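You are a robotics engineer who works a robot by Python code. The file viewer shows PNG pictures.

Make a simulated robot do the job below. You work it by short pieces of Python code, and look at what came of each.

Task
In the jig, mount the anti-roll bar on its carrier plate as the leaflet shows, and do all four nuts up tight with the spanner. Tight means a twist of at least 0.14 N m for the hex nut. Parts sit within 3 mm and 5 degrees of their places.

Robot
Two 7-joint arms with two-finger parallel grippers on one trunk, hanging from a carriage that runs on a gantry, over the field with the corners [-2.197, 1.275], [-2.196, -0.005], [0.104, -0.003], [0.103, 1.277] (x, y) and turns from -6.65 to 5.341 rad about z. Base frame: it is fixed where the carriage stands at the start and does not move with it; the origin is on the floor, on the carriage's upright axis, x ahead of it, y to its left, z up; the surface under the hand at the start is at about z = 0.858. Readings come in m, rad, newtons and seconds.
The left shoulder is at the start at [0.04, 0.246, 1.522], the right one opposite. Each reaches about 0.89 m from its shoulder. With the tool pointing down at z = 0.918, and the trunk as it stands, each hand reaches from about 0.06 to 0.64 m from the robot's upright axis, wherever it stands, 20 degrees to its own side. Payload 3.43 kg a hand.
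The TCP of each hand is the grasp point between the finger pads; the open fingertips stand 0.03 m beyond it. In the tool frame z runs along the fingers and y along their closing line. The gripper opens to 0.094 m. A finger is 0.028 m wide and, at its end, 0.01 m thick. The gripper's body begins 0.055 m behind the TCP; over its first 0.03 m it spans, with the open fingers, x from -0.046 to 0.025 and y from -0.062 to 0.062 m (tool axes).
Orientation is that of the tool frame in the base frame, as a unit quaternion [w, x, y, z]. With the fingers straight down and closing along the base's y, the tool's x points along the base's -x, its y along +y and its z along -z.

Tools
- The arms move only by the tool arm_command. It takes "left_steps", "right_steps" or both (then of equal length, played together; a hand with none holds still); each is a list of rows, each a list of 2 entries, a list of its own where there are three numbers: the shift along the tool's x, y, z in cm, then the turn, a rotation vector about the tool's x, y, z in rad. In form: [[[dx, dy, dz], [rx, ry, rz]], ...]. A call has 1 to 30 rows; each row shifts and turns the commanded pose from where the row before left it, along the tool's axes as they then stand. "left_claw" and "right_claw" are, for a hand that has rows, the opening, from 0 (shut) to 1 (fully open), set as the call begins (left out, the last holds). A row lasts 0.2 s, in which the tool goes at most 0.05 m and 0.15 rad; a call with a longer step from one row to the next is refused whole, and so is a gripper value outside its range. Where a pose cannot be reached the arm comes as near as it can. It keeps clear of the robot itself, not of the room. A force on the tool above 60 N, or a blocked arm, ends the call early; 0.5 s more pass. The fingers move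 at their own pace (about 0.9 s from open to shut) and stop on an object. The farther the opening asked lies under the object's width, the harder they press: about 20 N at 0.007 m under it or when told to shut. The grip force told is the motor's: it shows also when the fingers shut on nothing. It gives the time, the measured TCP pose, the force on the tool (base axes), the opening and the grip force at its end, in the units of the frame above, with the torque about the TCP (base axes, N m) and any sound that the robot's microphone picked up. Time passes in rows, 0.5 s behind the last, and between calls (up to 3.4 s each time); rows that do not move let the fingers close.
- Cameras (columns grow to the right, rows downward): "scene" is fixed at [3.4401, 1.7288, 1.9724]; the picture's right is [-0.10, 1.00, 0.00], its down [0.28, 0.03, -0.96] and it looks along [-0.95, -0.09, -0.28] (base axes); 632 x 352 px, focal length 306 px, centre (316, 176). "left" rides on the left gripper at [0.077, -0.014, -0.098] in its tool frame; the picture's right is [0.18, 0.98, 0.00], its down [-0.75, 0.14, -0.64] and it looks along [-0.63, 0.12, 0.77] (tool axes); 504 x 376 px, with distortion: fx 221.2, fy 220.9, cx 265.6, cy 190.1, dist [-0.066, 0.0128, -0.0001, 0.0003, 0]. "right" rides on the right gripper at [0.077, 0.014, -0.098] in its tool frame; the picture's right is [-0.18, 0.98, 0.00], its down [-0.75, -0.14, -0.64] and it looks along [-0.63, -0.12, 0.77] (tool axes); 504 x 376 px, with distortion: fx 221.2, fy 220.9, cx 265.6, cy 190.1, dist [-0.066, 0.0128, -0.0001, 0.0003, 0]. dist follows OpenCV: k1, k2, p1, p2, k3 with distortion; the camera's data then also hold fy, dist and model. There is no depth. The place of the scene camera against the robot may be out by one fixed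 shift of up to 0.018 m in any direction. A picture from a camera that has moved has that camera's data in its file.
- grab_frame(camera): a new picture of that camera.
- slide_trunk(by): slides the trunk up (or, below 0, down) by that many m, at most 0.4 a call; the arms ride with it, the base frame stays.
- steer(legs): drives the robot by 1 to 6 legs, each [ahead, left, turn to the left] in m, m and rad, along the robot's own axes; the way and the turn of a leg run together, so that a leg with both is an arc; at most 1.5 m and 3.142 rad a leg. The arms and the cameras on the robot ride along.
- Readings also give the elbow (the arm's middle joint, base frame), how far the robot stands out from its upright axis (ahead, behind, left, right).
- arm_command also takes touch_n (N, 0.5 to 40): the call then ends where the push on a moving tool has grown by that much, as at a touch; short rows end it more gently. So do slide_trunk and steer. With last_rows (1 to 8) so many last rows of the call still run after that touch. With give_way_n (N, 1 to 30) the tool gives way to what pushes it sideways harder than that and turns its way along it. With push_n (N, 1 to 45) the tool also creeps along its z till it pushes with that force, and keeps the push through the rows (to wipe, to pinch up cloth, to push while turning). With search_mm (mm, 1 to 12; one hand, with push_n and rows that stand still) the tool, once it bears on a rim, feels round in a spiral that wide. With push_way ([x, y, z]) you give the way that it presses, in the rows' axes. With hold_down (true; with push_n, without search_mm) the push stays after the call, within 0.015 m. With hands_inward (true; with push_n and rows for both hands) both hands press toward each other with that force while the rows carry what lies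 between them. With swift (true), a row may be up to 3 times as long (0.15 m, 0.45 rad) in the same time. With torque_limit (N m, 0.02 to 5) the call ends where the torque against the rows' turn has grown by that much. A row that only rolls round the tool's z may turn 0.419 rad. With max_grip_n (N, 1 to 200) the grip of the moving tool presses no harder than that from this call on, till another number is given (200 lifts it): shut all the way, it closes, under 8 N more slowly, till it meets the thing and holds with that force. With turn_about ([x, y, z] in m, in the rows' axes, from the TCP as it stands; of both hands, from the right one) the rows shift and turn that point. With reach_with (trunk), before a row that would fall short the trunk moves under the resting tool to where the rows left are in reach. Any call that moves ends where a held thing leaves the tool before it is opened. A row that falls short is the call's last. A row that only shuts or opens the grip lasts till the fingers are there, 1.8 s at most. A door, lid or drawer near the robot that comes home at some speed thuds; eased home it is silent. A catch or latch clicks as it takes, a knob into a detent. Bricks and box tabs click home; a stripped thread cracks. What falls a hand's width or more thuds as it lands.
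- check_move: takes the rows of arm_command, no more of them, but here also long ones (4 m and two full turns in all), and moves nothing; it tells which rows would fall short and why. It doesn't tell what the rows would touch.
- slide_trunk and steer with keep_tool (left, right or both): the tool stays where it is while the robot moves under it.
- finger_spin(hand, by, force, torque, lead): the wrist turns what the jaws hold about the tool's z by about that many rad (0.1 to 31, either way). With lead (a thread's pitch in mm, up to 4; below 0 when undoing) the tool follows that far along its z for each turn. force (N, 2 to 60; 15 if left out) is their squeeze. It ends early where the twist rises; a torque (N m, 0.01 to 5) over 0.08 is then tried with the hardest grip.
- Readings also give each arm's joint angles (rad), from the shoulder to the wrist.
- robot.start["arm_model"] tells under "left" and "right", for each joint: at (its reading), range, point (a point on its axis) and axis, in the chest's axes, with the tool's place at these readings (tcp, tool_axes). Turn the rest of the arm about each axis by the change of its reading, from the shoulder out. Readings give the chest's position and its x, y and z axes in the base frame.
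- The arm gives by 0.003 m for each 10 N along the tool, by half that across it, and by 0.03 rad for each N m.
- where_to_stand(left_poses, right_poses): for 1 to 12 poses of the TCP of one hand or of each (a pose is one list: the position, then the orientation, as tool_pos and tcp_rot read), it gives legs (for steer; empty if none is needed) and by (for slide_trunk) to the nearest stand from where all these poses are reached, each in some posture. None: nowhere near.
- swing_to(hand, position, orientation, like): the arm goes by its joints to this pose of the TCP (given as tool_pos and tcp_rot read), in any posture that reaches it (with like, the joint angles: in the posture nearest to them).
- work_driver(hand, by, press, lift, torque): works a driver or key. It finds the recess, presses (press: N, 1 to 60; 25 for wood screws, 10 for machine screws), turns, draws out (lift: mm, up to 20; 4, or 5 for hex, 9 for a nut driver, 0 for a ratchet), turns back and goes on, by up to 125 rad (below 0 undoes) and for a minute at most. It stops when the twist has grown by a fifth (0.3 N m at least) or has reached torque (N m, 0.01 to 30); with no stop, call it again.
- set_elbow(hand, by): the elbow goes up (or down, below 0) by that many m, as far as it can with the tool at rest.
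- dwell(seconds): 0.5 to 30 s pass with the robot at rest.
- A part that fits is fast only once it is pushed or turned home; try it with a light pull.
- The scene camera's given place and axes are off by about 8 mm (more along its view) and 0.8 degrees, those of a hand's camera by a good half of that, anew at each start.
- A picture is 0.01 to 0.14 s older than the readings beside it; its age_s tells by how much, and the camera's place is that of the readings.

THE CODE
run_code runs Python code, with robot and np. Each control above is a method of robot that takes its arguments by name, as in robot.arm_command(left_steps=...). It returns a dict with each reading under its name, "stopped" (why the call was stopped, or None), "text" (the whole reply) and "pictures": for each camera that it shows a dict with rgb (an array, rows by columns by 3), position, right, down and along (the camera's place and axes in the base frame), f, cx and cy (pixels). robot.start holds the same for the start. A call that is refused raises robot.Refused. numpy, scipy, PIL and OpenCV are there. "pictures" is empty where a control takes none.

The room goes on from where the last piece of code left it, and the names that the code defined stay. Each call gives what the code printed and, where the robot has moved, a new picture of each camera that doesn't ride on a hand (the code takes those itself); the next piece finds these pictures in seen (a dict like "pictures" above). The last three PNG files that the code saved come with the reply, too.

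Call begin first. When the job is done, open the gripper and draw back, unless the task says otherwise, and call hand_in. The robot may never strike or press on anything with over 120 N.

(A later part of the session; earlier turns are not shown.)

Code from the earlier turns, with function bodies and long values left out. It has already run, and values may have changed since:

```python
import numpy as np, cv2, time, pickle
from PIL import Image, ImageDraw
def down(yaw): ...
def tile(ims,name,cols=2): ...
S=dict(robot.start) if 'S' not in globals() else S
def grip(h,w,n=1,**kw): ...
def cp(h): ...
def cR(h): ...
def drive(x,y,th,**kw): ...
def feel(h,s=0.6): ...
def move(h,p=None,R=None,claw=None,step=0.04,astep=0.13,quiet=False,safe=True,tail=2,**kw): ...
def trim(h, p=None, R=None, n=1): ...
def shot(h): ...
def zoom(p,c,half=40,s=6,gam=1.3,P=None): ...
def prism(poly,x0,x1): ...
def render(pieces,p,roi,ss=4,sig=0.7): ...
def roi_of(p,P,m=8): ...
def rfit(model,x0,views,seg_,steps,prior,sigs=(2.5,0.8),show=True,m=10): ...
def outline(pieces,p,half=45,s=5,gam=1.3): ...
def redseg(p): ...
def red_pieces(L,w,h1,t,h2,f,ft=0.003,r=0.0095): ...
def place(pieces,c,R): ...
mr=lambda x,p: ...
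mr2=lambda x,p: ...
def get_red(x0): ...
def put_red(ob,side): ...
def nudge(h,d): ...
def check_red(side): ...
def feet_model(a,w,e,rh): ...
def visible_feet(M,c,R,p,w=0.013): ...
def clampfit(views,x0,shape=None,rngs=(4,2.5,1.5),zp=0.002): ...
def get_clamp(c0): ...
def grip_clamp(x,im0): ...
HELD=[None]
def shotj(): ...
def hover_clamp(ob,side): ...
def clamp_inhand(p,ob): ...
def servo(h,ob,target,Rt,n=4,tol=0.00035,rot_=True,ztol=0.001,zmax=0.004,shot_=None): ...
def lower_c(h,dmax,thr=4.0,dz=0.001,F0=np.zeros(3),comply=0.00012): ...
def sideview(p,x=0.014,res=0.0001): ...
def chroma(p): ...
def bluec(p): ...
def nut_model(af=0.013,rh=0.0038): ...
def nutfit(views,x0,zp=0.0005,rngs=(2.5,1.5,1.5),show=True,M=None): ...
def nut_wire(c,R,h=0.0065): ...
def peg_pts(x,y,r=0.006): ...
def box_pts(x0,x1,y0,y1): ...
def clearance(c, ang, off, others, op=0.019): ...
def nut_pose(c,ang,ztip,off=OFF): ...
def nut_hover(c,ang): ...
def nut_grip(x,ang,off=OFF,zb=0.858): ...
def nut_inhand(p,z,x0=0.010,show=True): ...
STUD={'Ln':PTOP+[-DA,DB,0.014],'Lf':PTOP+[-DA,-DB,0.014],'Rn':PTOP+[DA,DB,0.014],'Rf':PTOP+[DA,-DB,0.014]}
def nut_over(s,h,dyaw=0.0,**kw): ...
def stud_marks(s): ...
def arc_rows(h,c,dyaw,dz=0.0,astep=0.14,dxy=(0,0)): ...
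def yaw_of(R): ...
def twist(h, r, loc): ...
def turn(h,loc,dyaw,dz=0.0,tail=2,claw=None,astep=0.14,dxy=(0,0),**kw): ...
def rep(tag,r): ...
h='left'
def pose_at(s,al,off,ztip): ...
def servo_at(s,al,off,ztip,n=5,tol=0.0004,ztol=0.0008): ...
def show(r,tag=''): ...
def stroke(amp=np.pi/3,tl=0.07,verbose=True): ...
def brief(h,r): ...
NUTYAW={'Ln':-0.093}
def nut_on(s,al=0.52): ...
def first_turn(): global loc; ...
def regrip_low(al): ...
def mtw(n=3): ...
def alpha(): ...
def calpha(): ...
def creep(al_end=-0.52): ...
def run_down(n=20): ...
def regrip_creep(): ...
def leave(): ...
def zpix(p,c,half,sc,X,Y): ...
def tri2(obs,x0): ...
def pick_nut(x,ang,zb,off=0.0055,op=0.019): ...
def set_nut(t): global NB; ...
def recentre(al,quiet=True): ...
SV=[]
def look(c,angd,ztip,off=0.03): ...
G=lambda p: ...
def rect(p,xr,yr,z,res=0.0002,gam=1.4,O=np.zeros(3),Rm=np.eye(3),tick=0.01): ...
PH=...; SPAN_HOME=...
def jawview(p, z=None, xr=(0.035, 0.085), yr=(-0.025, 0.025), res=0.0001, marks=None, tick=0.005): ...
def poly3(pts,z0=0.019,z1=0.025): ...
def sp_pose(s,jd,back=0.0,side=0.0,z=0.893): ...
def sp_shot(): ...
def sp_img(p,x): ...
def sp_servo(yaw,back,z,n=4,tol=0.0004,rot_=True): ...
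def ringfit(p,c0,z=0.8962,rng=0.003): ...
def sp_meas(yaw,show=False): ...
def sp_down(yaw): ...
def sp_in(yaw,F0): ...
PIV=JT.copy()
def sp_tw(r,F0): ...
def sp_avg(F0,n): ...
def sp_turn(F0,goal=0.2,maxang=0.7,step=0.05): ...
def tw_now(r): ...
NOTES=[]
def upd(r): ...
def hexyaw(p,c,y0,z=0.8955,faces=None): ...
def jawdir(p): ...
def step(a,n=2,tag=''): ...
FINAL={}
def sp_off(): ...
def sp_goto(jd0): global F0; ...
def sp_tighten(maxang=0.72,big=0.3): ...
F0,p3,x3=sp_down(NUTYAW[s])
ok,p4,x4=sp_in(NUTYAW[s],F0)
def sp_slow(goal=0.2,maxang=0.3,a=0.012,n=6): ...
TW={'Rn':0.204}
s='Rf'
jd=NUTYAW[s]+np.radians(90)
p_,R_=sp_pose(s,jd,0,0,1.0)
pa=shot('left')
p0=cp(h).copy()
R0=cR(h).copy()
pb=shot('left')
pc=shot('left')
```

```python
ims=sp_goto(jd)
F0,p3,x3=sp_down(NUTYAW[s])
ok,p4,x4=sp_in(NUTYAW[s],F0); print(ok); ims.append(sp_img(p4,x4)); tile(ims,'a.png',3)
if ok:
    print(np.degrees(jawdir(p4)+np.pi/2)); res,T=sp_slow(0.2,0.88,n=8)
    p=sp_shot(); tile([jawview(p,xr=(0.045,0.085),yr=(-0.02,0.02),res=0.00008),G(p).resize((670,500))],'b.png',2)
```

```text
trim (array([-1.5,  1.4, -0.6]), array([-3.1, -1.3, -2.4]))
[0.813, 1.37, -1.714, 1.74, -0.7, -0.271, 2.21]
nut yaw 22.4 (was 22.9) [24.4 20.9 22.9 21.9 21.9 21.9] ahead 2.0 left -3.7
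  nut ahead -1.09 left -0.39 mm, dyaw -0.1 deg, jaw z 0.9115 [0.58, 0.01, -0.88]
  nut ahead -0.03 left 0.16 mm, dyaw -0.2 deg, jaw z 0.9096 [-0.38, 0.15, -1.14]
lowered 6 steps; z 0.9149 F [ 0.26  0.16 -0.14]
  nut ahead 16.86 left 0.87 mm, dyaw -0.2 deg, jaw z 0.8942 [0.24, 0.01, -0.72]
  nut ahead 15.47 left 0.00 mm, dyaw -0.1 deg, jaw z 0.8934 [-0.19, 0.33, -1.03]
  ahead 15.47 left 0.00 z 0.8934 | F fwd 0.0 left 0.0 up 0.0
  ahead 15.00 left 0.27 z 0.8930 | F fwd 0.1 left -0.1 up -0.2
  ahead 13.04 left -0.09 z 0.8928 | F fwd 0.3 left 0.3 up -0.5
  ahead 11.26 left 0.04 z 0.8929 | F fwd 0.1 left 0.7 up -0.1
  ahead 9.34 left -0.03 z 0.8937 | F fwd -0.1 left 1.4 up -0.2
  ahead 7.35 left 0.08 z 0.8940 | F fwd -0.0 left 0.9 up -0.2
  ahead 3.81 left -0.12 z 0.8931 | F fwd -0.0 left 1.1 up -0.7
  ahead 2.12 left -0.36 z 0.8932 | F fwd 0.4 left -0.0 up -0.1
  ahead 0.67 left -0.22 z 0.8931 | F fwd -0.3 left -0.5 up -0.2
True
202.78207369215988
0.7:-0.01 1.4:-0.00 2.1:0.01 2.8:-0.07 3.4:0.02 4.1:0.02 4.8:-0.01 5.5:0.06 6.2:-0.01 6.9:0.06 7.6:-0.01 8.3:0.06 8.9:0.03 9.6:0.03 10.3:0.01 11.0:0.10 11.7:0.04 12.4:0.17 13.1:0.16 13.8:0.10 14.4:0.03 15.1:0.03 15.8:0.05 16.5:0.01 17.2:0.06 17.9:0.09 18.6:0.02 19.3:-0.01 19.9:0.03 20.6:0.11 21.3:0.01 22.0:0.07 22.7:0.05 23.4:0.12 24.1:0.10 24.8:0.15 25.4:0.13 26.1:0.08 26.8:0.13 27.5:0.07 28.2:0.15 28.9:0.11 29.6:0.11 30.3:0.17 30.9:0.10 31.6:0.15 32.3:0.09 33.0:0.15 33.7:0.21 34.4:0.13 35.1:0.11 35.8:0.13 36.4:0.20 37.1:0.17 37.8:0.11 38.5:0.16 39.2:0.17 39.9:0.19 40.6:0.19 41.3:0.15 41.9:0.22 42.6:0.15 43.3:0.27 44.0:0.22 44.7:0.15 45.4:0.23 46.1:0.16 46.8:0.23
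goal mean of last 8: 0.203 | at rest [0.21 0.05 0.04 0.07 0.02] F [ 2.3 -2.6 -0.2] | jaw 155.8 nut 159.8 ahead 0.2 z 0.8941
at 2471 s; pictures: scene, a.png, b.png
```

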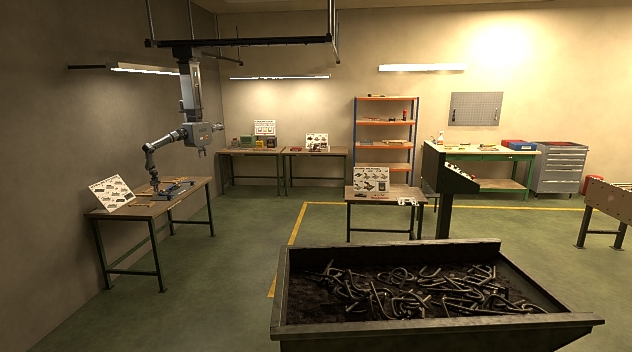

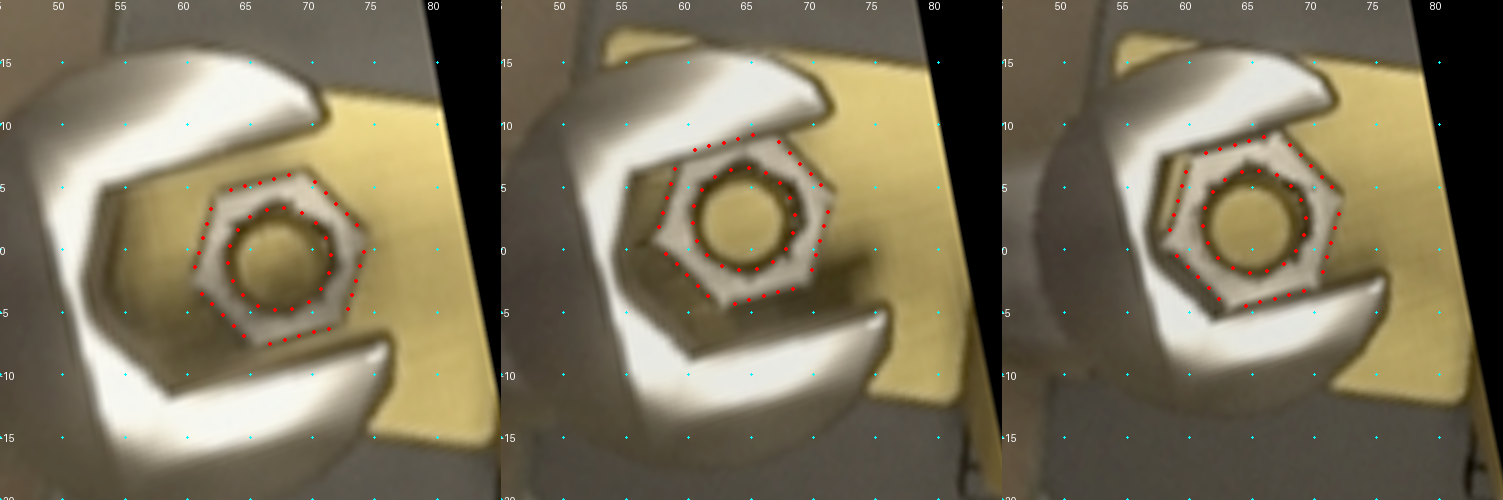

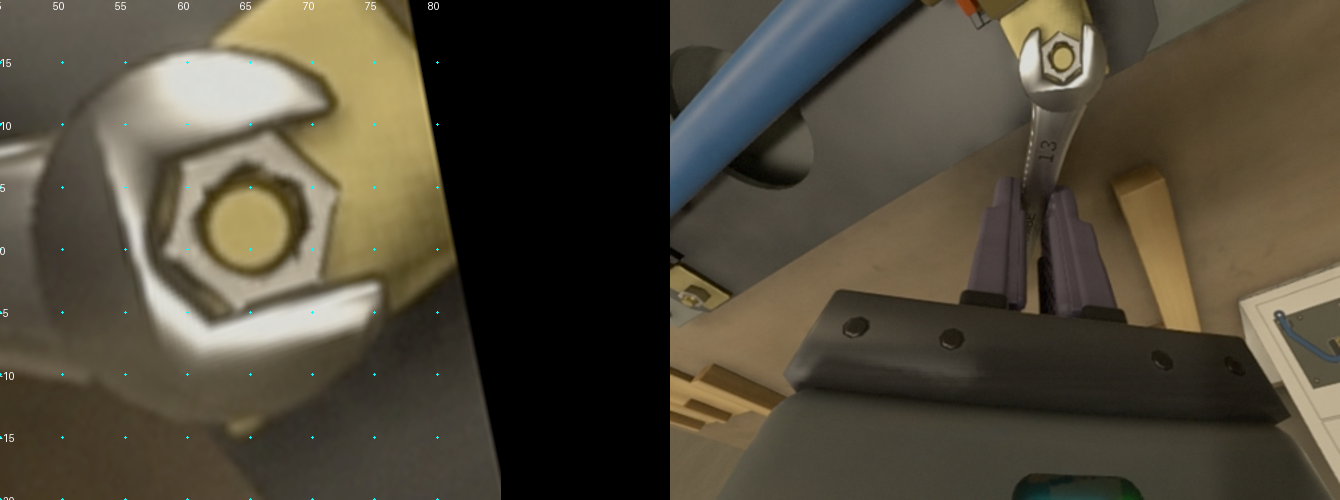

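```python
sp_off(); TW['Rf']=0.203
s='Lf'; jd=NUTYAW[s]+np.radians(150); print(np.degrees(jd))
move(h,[0.36,-0.375,1.02],down(np.radians(260)),quiet=True)
drive(-0.04,0.008,-1.81)
p_,R_=sp_pose(s,jd,0,0,1.0); move(h,p_,R_,quiet=True); print(S['left_joint angles']); feel(h)
pa=shot('left')
G(pa).resize((1008,752)).save('b.png')
```

```text
eased 0.037 [0.64, -1.48, -0.78]
jaw 159.3 nut 159.8
[ 1.   0.2 -0.3] [ 1.  -0.3 -0.1] [ 0.1 -0.1  0.2] [-0.9  0.4 -0.1] [-0.3  0.  -0.2] [ 0.6  0.3 -0.3] [ 0.1 -0.  -0.2] [-0.  -0.1 -0.2] 
nut yaw after 160.8 [162.3 159.3 161.8 161.3 160.8 161.3]
121.19714775677015
base [-0.0386, 0.0052, -1.809]
[0.983, 1.283, -1.651, 2.046, -1.044, -0.426, 2.754]
at 2487 s; pictures: scene, a.png, b.png
```

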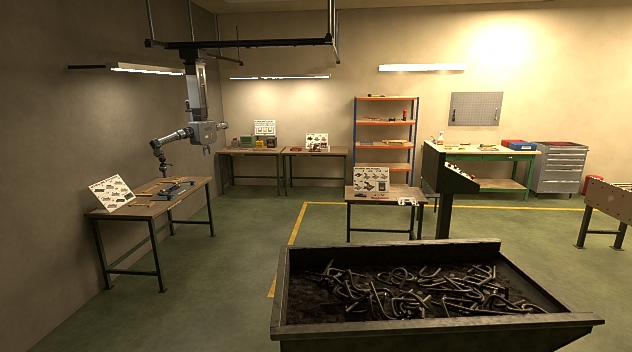

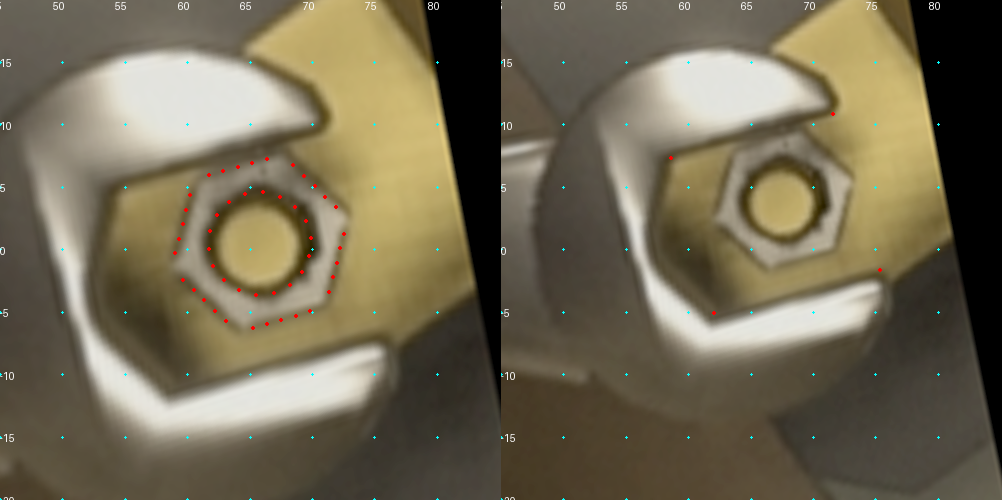

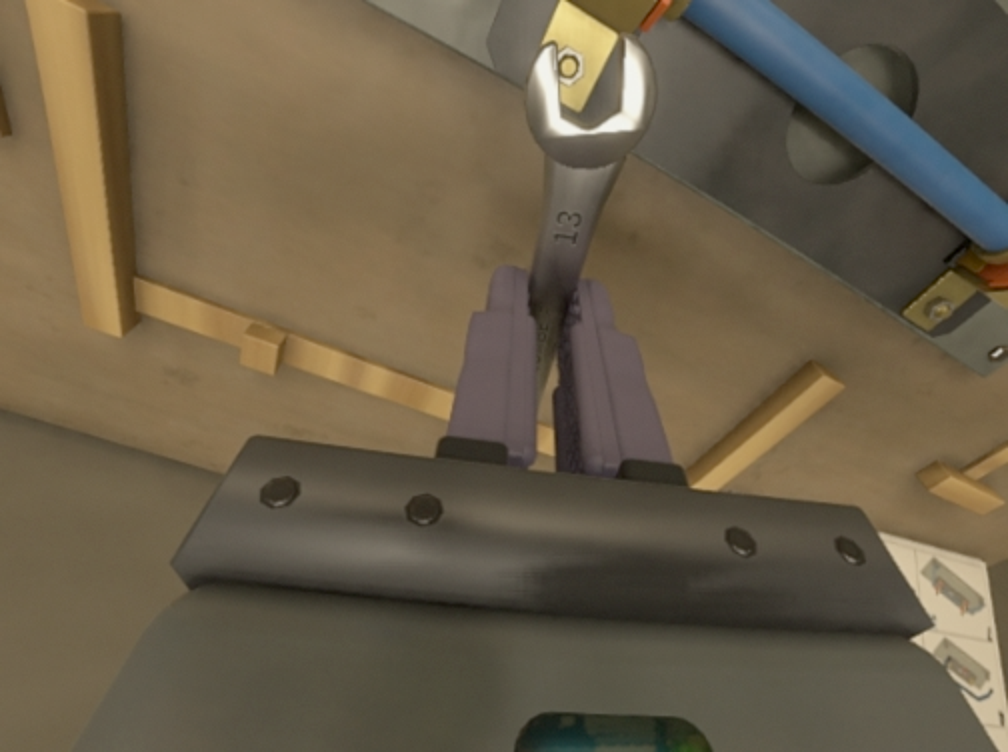

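```python
ims=sp_goto(jd)
F0,p3,x3=sp_down(NUTYAW[s])
ok,p4,x4=sp_in(NUTYAW[s],F0); print(ok); ims.append(sp_img(p4,x4)); tile(ims,'a.png',3)
if ok:
    print(np.degrees(jawdir(p4)+np.pi/2)); res,T=sp_slow(0.205,1.06,n=8)
    p=sp_shot(); tile([jawview(p,xr=(0.045,0.085),yr=(-0.02,0.02),res=0.00008),G(p).resize((670,500))],'b.png',2)
```

```text
trim (array([ 1. , -0.1, -0.7]), array([ 2.4, -1.8, -1. ]))
[0.901, 1.164, -1.737, 1.843, -0.848, -0.436, 2.634]
nut yaw -28.8 (was -28.8) [-28.3 -31.3 -28.8 -26.8 -29.8 -26.8] ahead 1.1 left -3.9
  nut ahead -0.55 left -1.50 mm, dyaw -0.0 deg, jaw z 0.9107 [-0.13, -0.08, -0.55]
  nut ahead 0.45 left 0.28 mm, dyaw -0.0 deg, jaw z 0.9103 [-0.35, 0.06, -0.56]
lowered 7 steps; z 0.9151 F [ 0.19 -0.26  0.32]
  nut ahead 16.46 left -0.33 mm, dyaw 0.0 deg, jaw z 0.8936 [0.1, -0.24, -0.44]
  ahead 16.59 left -0.31 z 0.8936 | F fwd 0.0 left 0.0 up 0.0
  ahead 14.90 left -0.47 z 0.8933 | F fwd -0.0 left 0.4 up 0.0
  ahead 13.15 left -0.09 z 0.8944 | F fwd 0.0 left 0.3 up 0.1
  ahead 10.73 left -0.09 z 0.8937 | F fwd -0.4 left -0.1 up 0.0
  ahead 9.49 left -0.00 z 0.8937 | F fwd -0.4 left 0.6 up -0.2
  ahead 6.53 left -0.03 z 0.8939 | F fwd -0.1 left 0.2 up 0.3
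  ahead 4.00 left -0.54 z 0.8943 | F fwd 0.1 left -0.3 up 0.3
  ahead 2.63 left -0.43 z 0.8916 | F fwd -0.1 left -1.0 up 0.3
  ahead 0.33 left -0.56 z 0.8938 | F fwd -0.3 left -0.8 up 0.0
True
211.5319958308106
0.7:0.03 1.4:0.01 2.1:-0.03 2.8:0.01 3.4:-0.04 4.1:0.01 4.8:0.01 5.5:0.01 6.2:0.03 6.9:0.06 7.6:-0.02 8.3:0.04 8.9:0.04 9.6:0.04 10.3:-0.02 11.0:0.02 11.7:0.04 12.4:0.01 13.1:-0.02 13.8:0.02 14.4:0.02 15.1:0.06 15.8:0.01 16.5:0.08 17.2:0.02 17.9:0.01 18.6:0.03 19.3:0.08 19.9:0.02 20.6:0.03 21.3:0.03 22.0:-0.02 22.7:0.09 23.4:-0.03 24.1:0.04 24.8:0.07 25.4:0.03 26.1:0.10 26.8:0.08 27.5:0.02 28.2:0.10 28.9:0.10 29.6:0.10 30.3:0.07 30.9:0.13 31.6:0.07 32.3:0.15 33.0:-0.00 33.7:0.14 34.4:-0.01 35.1:0.04 35.8:0.16 36.4:0.06 37.1:0.15 37.8:0.08 38.5:0.11 39.2:0.14 39.9:0.11 40.6:0.07 41.3:0.13 41.9:-0.06 42.6:0.12 43.3:0.04 44.0:0.15 44.7:0.13 45.4:0.21 46.1:0.13 46.8:0.14 47.4:0.16 48.1:0.15 48.8:0.17 49.5:0.20 50.2:0.18 50.9:0.22 51.6:0.07 52.3:0.21 52.9:0.13 53.6:0.23 54.3:0.13 55.0:0.19 55.7:0.23 56.4:0.15 57.1:0.18 57.8:0.13 58.4:0.18 59.1:0.19 59.8:0.22 60.5:0.09 61.2:0.22
angle mean of last 8: 0.170 | at rest [0.07 0.02 0.03 0.02 0.02] F [ 0.1 -0.6 -0.8] | jaw 149.7 nut 154.7 ahead 0.5 z 0.8929
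at 2553 s; pictures: scene, a.png, b.png
```

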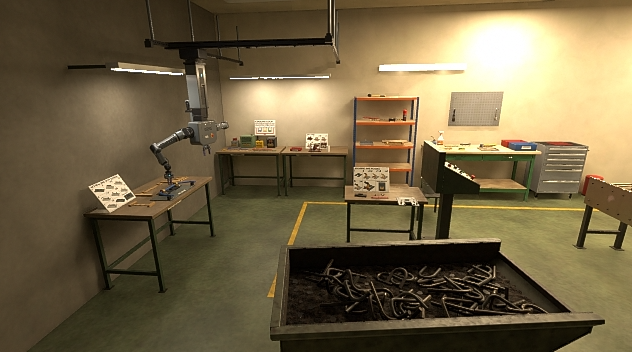

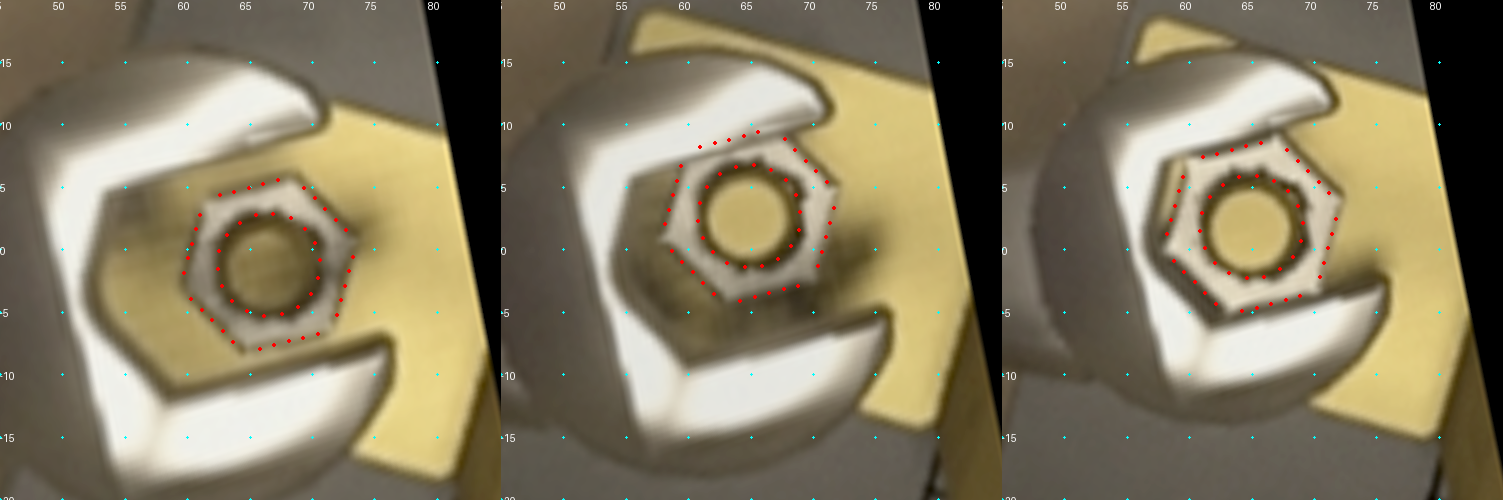

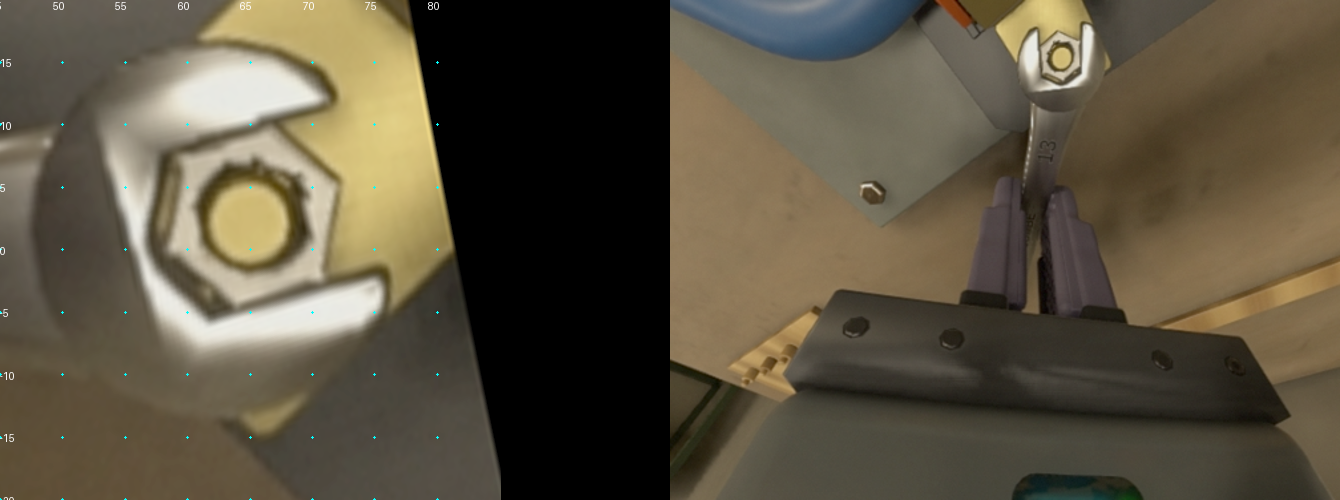

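```python
res,T=sp_slow(0.205,0.24,n=8)
```

```text
0.7:0.23 1.4:0.08 2.1:0.22 2.8:0.25 3.4:0.26 4.1:0.18 4.8:0.27 5.5:0.20
goal mean of last 8: 0.211 | at rest [0.17 0.14 0.07 0.09 0.01] F [-2.  -1.4  1.6] | jaw 144.5 nut 149.5 ahead 0.3 z 0.8911
at 2561 s; pictures: scene
```

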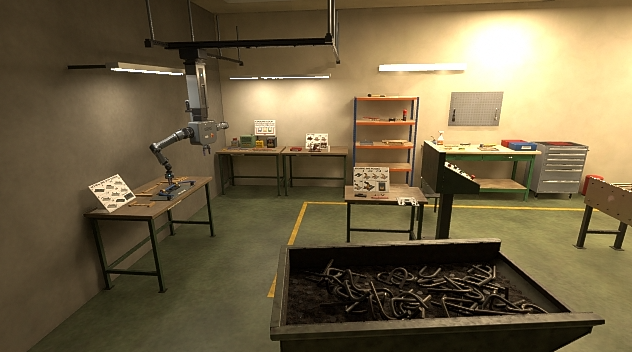

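```python
sp_off(); TW['Lf']=0.211
s='Ln'; jd=NUTYAW[s]+np.radians(330); print(np.degrees(jd))
move(h,[0.20,-0.28,1.02],down(np.radians(150)),quiet=True)
move(h,[0.26,-0.22,1.02],down(np.radians(98)),quiet=True)
drive(-0.10,0.06,-1.81)
ims=sp_goto(jd)
F0,p3,x3=sp_down(NUTYAW[s])
ok,p4,x4=sp_in(NUTYAW[s],F0); print(ok); ims.append(sp_img(p4,x4)); tile(ims,'a.png',3)
if ok:
    print(np.degrees(jawdir(p4)+np.pi/2)); res,T=sp_slow(0.205,0.5,n=8)
    p=sp_shot(); tile([jawview(p,xr=(0.045,0.085),yr=(-0.02,0.02),res=0.00008),G(p).resize((670,500))],'b.png',2)
```

```text
eased -0.023 [-2.69, -1.45, -0.22]
jaw 147.7 nut 149.7
[0.3 0.2 0.1] [ 1.7 -0.2  0.2] [ 0.4 -0.4  0. ] [ 0.6 -0.2 -0.3] [ 0.9 -0.  -0.3] [ 0.1  0.1 -0. ] [0.3 0.1 0.2] [ 0.1 -0.1 -0.2] 
nut yaw after 149.7 [148.7 149.7 150.2 149.2 151.2 148.7]
292.0405339441066
base [-0.0978, 0.0665, -1.81]
trim (array([ 1.1,  0.7, -0.3]), array([3.2, 0.6, 3.7]))
[0.908, 1.351, -2.168, 2.142, -0.415, -0.67, -0.805]
nut yaw -37.0 (was -38.0) [-38. -36. -37. -37. -36. -37.] ahead 3.4 left -2.2
  nut ahead 1.43 left 0.33 mm, dyaw 0.0 deg, jaw z 0.9104 [0.05, 0.09, -0.85]
  nut ahead 0.14 left -0.49 mm, dyaw 0.0 deg, jaw z 0.9101 [0.07, -0.29, -0.59]
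lowered 6 steps; z 0.9168 F [-0.49 -0.35 -0.18]
  nut ahead 16.86 left 0.11 mm, dyaw 0.0 deg, jaw z 0.8949 [0.03, -0.07, -0.98]
  nut ahead 16.05 left -0.84 mm, dyaw -0.0 deg, jaw z 0.8943 [0.14, -0.14, -0.69]
  nut ahead 15.54 left -0.41 mm, dyaw 0.0 deg, jaw z 0.8925 [0.0, -0.36, -0.58]
  ahead 15.54 left -0.41 z 0.8925 | F fwd 0.0 left 0.0 up 0.0
  ahead 14.97 left -0.02 z 0.8923 | F fwd 0.3 left -0.5 up 0.1
  ahead 12.71 left 0.09 z 0.8923 | F fwd -0.4 left 0.2 up -0.2
  ahead 11.32 left 0.02 z 0.8929 | F fwd 0.1 left 0.1 up -0.3
  ahead 9.05 left -0.24 z 0.8940 | F fwd 0.3 left -0.9 up 0.3
  ahead 6.85 left -0.48 z 0.8938 | F fwd -0.4 left -0.8 up 0.5
  ahead 4.95 left -0.02 z 0.8931 | F fwd 0.2 left -0.4 up 0.2
  ahead 3.18 left -0.05 z 0.8925 | F fwd -0.4 left 0.3 up 0.3
  ahead 0.61 left -0.12 z 0.8924 | F fwd -0.4 left 0.5 up 0.3
True
22.723752859505833
0.7:-0.05 1.4:0.06 2.1:-0.03 2.8:0.01 3.4:0.20 4.1:0.14 4.8:0.15 5.5:0.15 6.2:0.14 6.9:0.06 7.6:0.13 8.3:0.18 8.9:0.18 9.6:0.18 10.3:0.18 11.0:0.22 11.7:0.22 12.4:0.21 13.1:0.19 13.8:0.21 14.4:0.15 15.1:0.15 15.8:0.19 16.5:0.20 17.2:0.19 17.9:0.17 18.6:0.24 19.3:0.24 19.9:0.23 20.6:0.27
goal mean of last 8: 0.216 | at rest [0.11 0.1  0.09 0.07 0.05] F [-3.1  3.  -1. ] | jaw 1.7 nut 6.7 ahead 0.4 z 0.8925
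at 2618 s; pictures: scene, a.png, b.png
```

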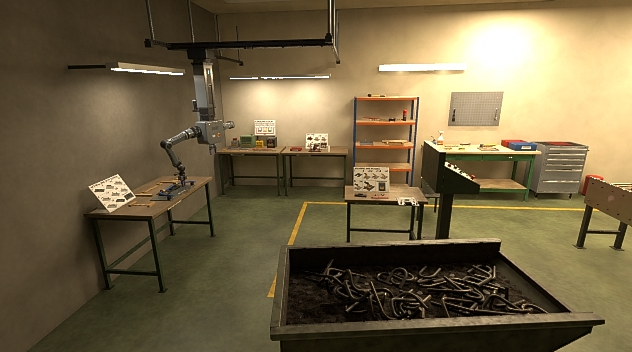

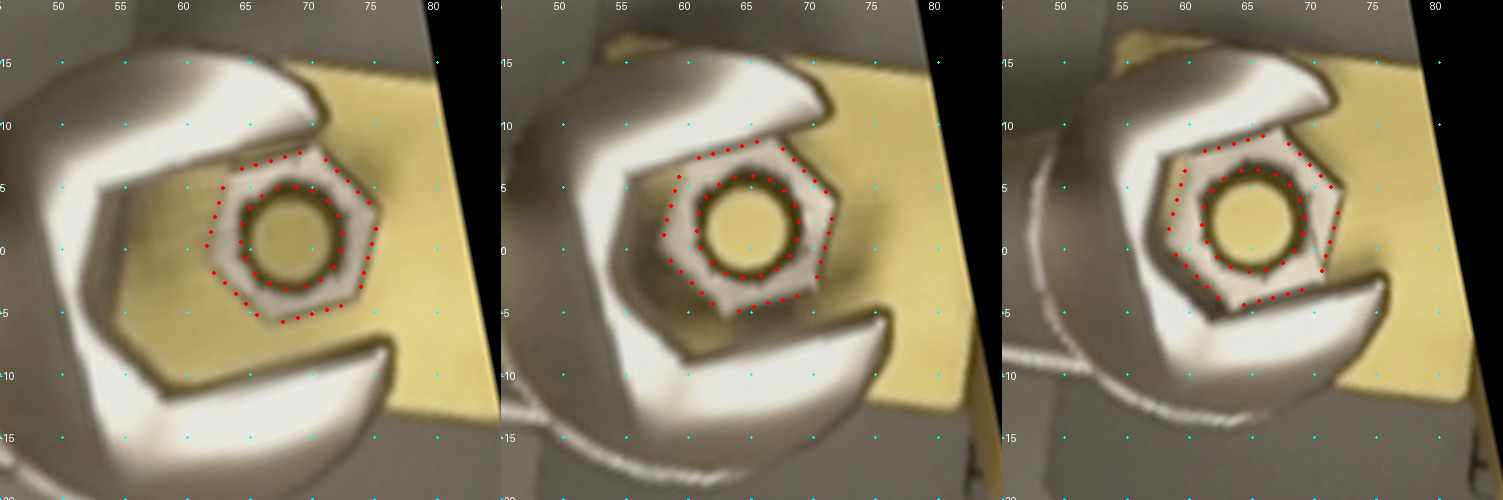

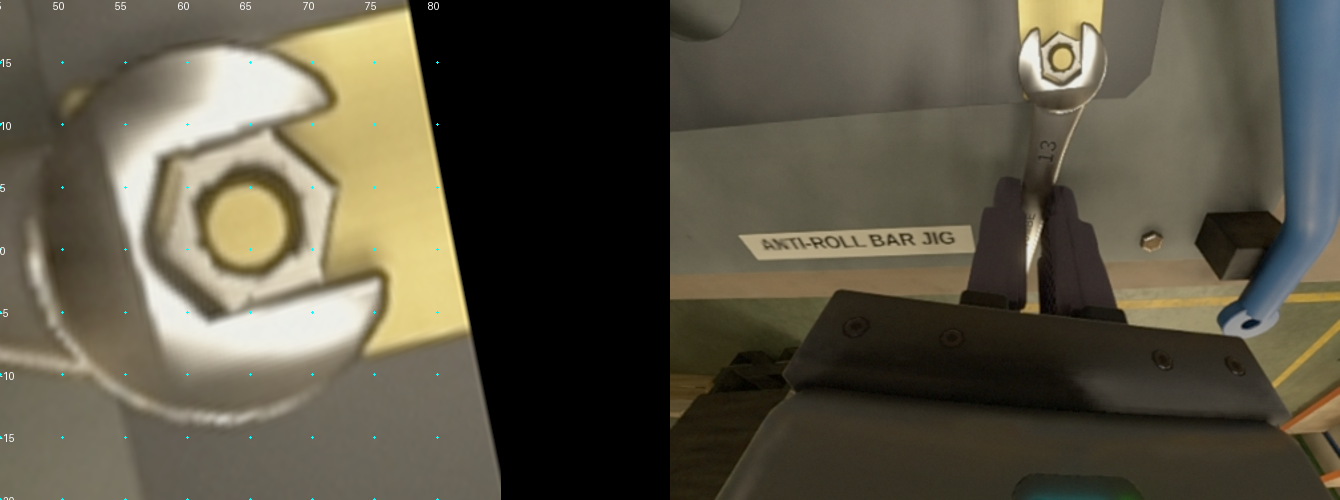

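```python
sp_off(); TW['Ln']=0.216; print(TW,NOTES)
move(h,[0.12,-0.26,1.02],down(np.radians(60)),quiet=True)
move(h,[0.02,-0.33,1.02],down(np.radians(10)),quiet=True)
drive(-0.25,0.013,-1.818)
ph,Rh,_=SPAN_HOME
move(h,ph+[0,0,0.08],Rh,quiet=True); move(h,ph+[0,0,0.018],Rh,quiet=True,step=0.02); trim(h); print(S['left_joint angles'])
pa=shot('left'); print(pa['ep']-ph)
tile([rect(PH,(-0.24,-0.10),(-0.475,-0.415),0.871,res=0.00015),rect(pa,(-0.24,-0.10),(-0.475,-0.415),0.871,res=0.00015)],'b.png',1)
```

```text
eased -0.049 [0.06, 1.81, -0.68]
jaw 5.1 nut 6.6
[-0.4 -0.6  0.2] [-0.4 -0.2  0.3] [-1.3  0.   0.1] [-2.3 -0.9  0.1] [-2.8 -1.   0.1] [-1.5 -0.5  0. ] [-0.9  0.2  0.1] [-0.3 -0.5  0.1] 
nut yaw after 7.1 [7.6 5.6 7.1 8.1 7.1 6.6]
{'Rn': 0.204, 'Rf': 0.203, 'Lf': 0.211, 'Ln': 0.216} []
base [-0.2472, 0.0116, -1.821]
trim (array([-0.3,  0.6,  0.6]), array([ 1.4,  1.8, -1.3]))
[1.133, 0.555, -1.977, 1.445, -0.888, -0.286, -2.056]
[-0.001   0.0004  0.0182]
at 2639 s; pictures: scene, a.png, b.png
```

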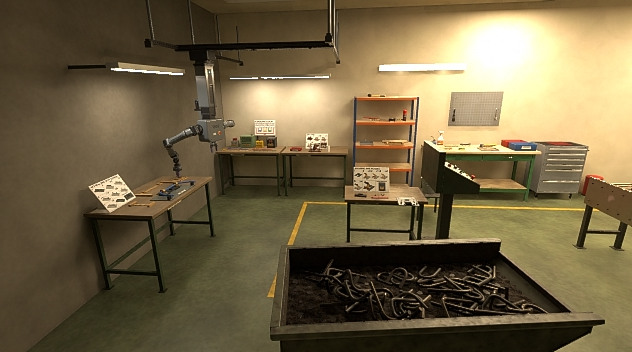

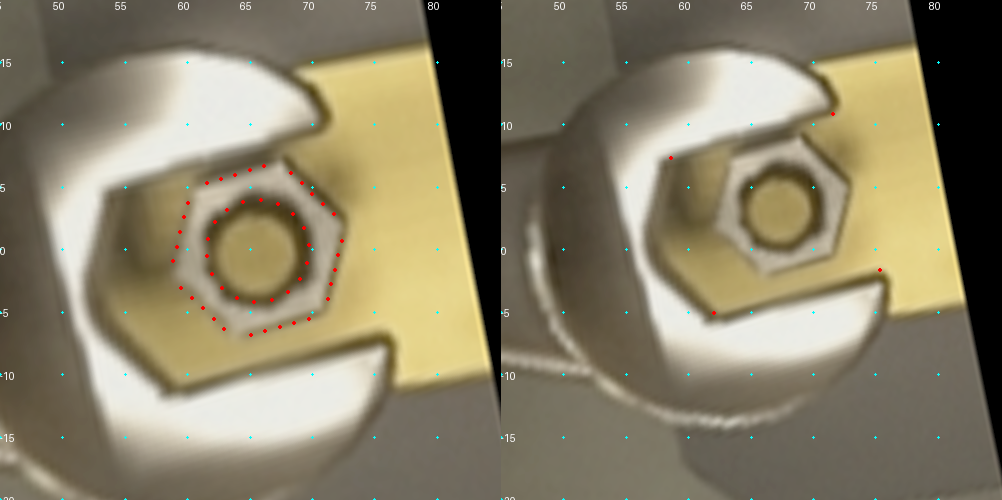

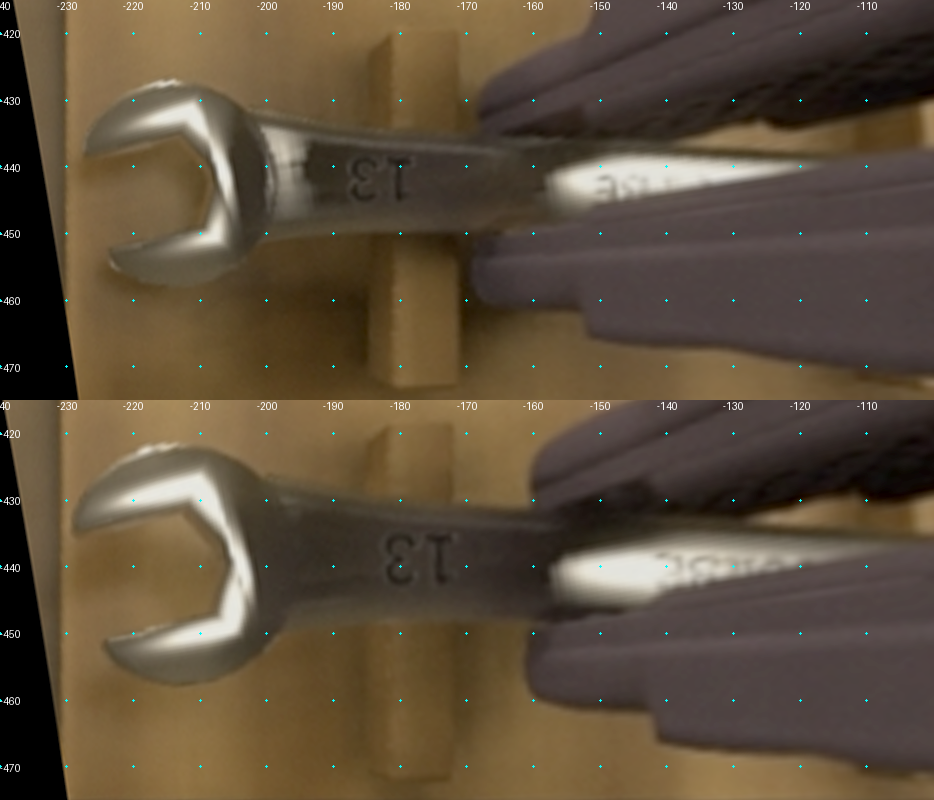

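```python
nudge(h,(0.001,-0.0004,-0.004))
F0=feel(h,1.0); F=lower_c(h,0.017,2.0,dz=0.0012,F0=F0,comply=0); pa=shot('left'); print(pa['ep']-ph)
if F[2]>2 and abs(pa['ep'][2]-ph[2])<0.0025:
    r=grip(h,0.03,3); move(h,cp(h)+[0,0,0.022],cR(h),quiet=True,step=0.006,safe=False); print(feel(h)); HELD[0]=None
    move(h,cp(h)+[0,0,0.03],cR(h),quiet=True,claw=1.0); feel(h)
    pb=shot('left'); tile([rect(SV[0],(-0.24,-0.045),(-0.468,-0.425),0.8765),rect(pb,(-0.24,-0.045),(-0.468,-0.425),0.8765)],'a.png',1); G(pb).resize((1008,752)).save('b.png')
```

```text
lowered 12 steps; z 0.8941 F [0.59 0.36 2.13]
[ 0.0008 -0.0021  0.0001]
   left pos [-0.1517, -0.4445, 0.8942] F [0.0, 0.11, 0.8] M [0.01, 0.02, 0.02] op 0.0304 | stopped: None
[ 0.03 -0.21 -0.15]
at 2657 s; pictures: scene, a.png, b.png
```

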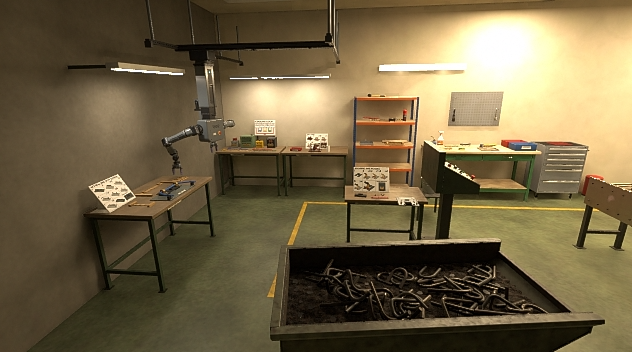

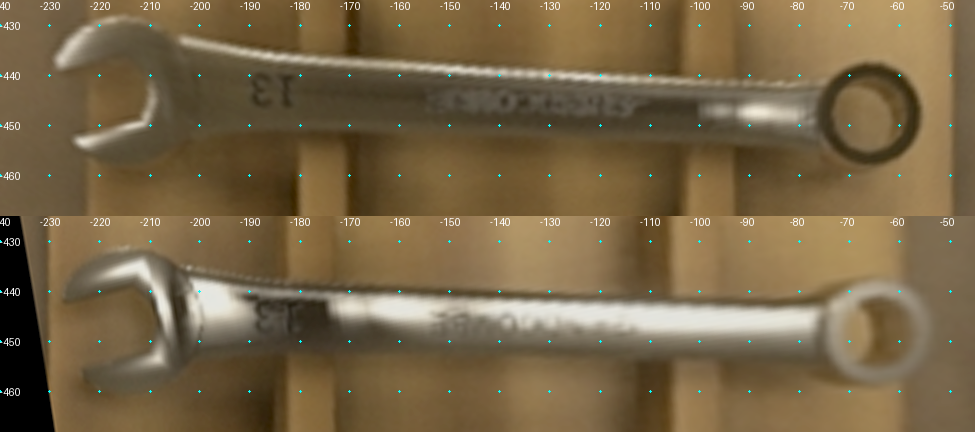

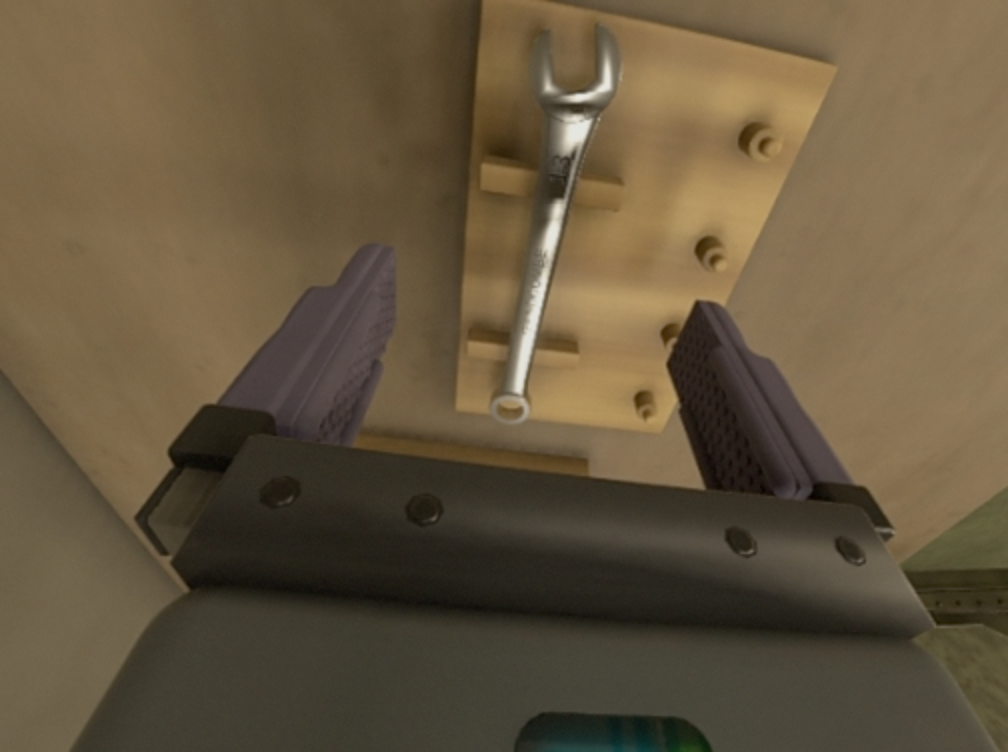

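```python
move(h,[-0.10,-0.33,1.05],down(np.radians(90)),quiet=True)
drive(0.03,0.04,-1.81)
FV=[]
def flook(p_,yaw): move(h,p_,down(np.radians(yaw)),quiet=True); feel(h); p=shotj(); FV.append(p); print(np.round(p['reg']*1000,1)); return p
flook([0.354,-0.21,1.12],90)
flook([0.223,-0.25,1.0],90)
flook([0.484,-0.25,1.0],90)
G(FV[0]).resize((1260,940),Image.BICUBIC).save('a.png')
tile([rect(p,(c-0.05,c+0.05),(-0.335,-0.2),0.8955,res=0.00015,tick=0) for p,c in ((FV[1],0.2229),(FV[2],0.4843))],'b.png')
for k,p in (('Ln',FV[1]),('Lf',FV[1]),('Rn',FV[2]),('Rf',FV[2])):
    c,q=ringfit(p,STUD[k]); y,e=hexyaw(p,c,FINAL[k]); print(k,np.round((c-STUD[k][:2])*1e3,1),'yaw now %.1f, after tightening %.1f'%(np.degrees(y),np.degrees(FINAL[k])))
```

```text
base [0.0286, 0.038, -1.811]
Traceback (most recent call last):
  File "code192", line 5, in <module>
    flook([0.354,-0.21,1.12],90)
    ~~~~~^^^^^^^^^^^^^^^^^^^^^^^
  File "code192", line 4, in flook
    def flook(p_,yaw): move(h,p_,down(np.radians(yaw)),quiet=True); feel(h); p=shotj(); FV.append(p); print(np.round(p['reg']*1000,1)); return p
                       ~~~~^^^^^^^^^^^^^^^^^^^^^^^^^^^^^^^^^^^^^^^
RuntimeError: left hand would fall short: row 5, 6 (row 5: joint 4 at its end (1 is at the shoulder); short by 0.013 m and 0.0 rad; the last pose is in reach with the trunk moved by 0.05 m; with reach_with the robot looks for a place from which the rows are in reach)
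at 2662 s; pictures: scene
```

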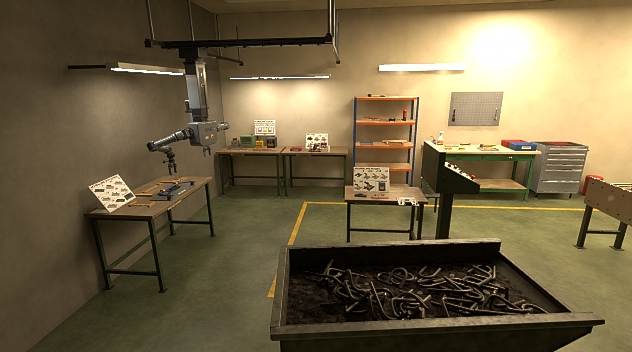

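```python
flook([0.354,-0.22,1.075],90)
flook([0.223,-0.25,1.0],90)
flook([0.484,-0.25,1.0],90)
G(FV[0]).resize((1260,940),Image.BICUBIC).save('a.png')
tile([rect(p,(c-0.05,c+0.05),(-0.335,-0.2),0.8955,res=0.00015,tick=0) for p,c in ((FV[1],0.2229),(FV[2],0.4843))],'b.png')
for k,p in (('Ln',FV[1]),('Lf',FV[1]),('Rn',FV[2]),('Rf',FV[2])):
    c,q=ringfit(p,STUD[k]); y,e=hexyaw(p,c,FINAL[k]); print(k,np.round((c-STUD[k][:2])*1e3,1),'yaw now %.1f, after tightening %.1f'%(np.degrees(y),np.degrees(FINAL[k])))
```

```text
[ 0.1 -0.6 -1.1 -0.3  0.9  7. ]
[-0.2  1.  -0.8 -7.9  0.1  4.4]
[ -4.2  -2.1   3.6   0.5 -27.3 -10.6]
Ln [0.3 0. ] yaw now 8.1, after tightening 7.1
Lf [ 0.1 -0.1] yaw now 150.2, after tightening 149.7
Rn [0.6 0.8] yaw now 38.8, after tightening 38.3
Rf [1.8 2.8] yaw now 161.3, after tightening 160.8
at 2669 s; pictures: scene, a.png, b.png
```

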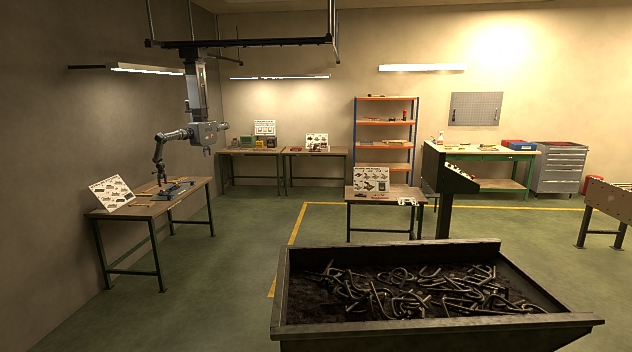

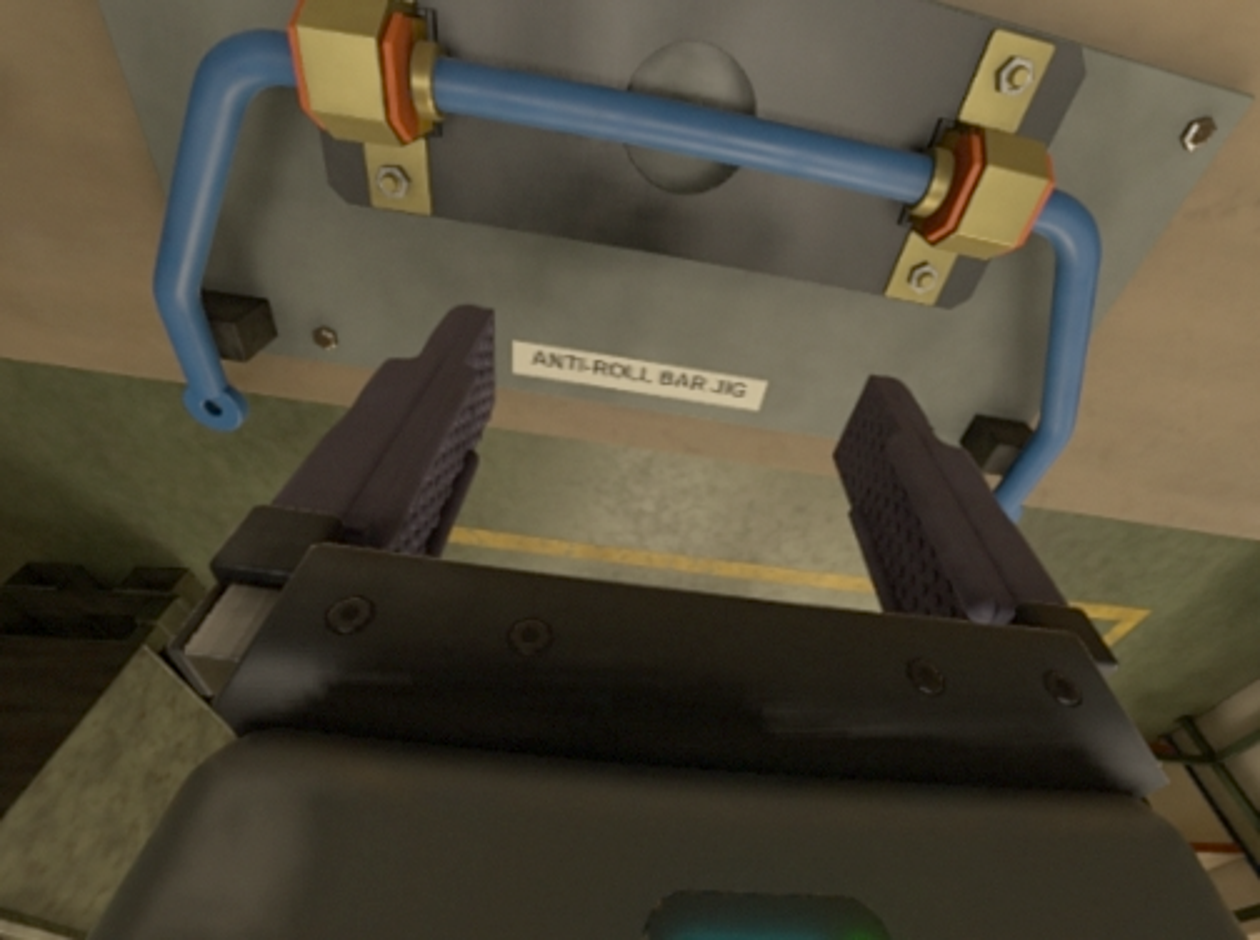

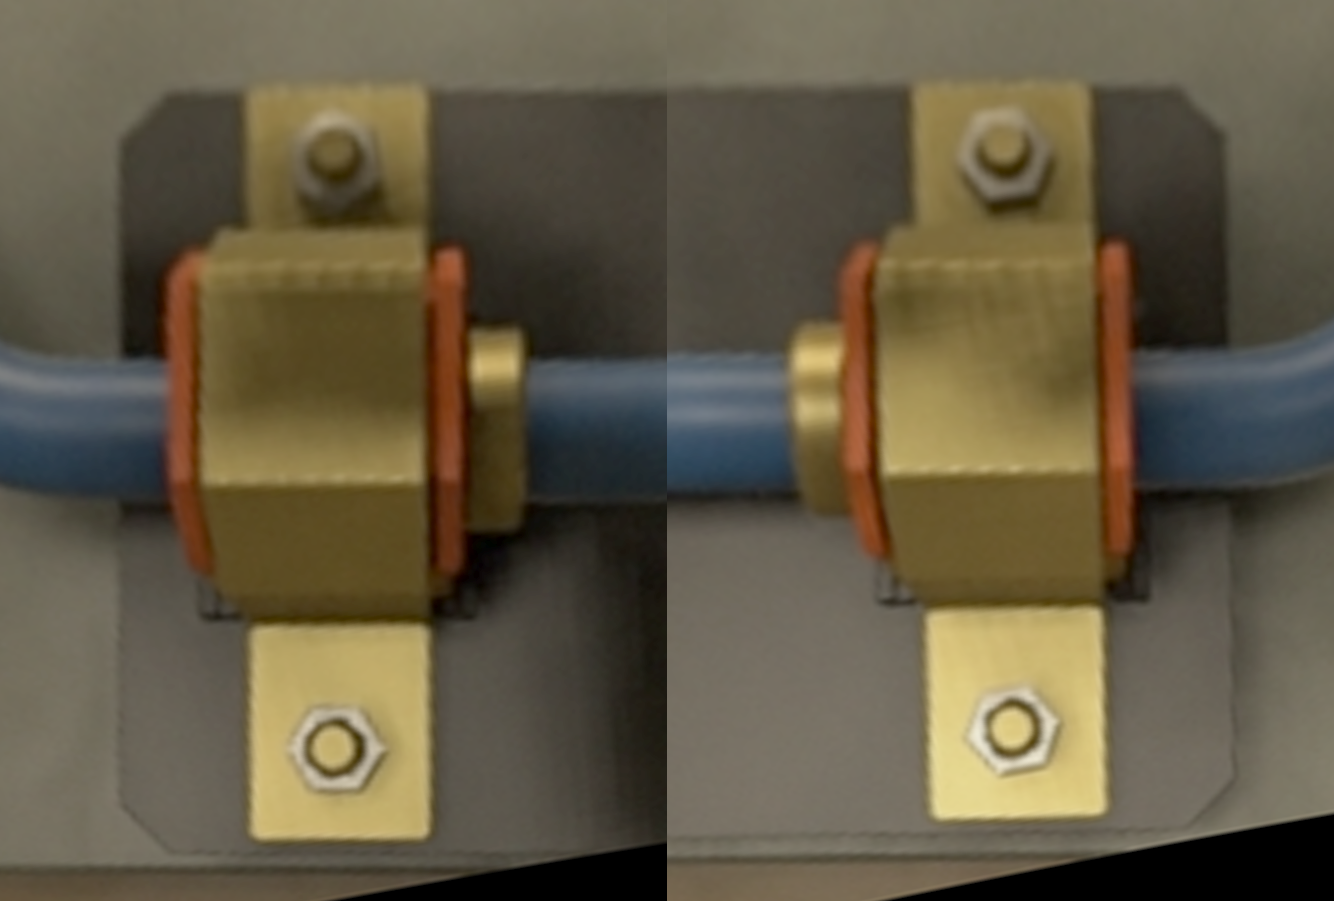

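```python
p=shot('left')
for k in ('Rn','Rf'):
    c,q=ringfit(p,STUD[k]); print(k,np.round((c-STUD[k][:2])*1e3,1))
move(h,[0.40,-0.268,1.0],down(np.radians(20)),quiet=True)
move(h,[0.42,-0.268,0.985],down(0),quiet=True); feel(h); pR=shot('left')
move(h,[0.33,-0.268,1.0],down(np.radians(90)),quiet=True)
move(h,[0.29,-0.268,0.985],down(np.radians(180)),quiet=True); feel(h); pL=shot('left')
tile([zoom(pL,(0.2229,-0.2679,0.9),80,6,1.4),zoom(pR,(0.4843,-0.2679,0.9),80,6,1.4)],'a.png')
move(h,[0.50,-0.33,1.08],down(np.radians(240)),quiet=True)
move(h,[0.62,-0.36,1.10],down(np.radians(285)),quiet=True); feel(h); pl=shot('left'); G(pl).resize((1260,940),Image.BICUBIC).save('b.png')
```

```text
Rn [-0.7  0.5]
Rf [-0.4  0.9]
at 2685 s; pictures: scene, a.png, b.png
```

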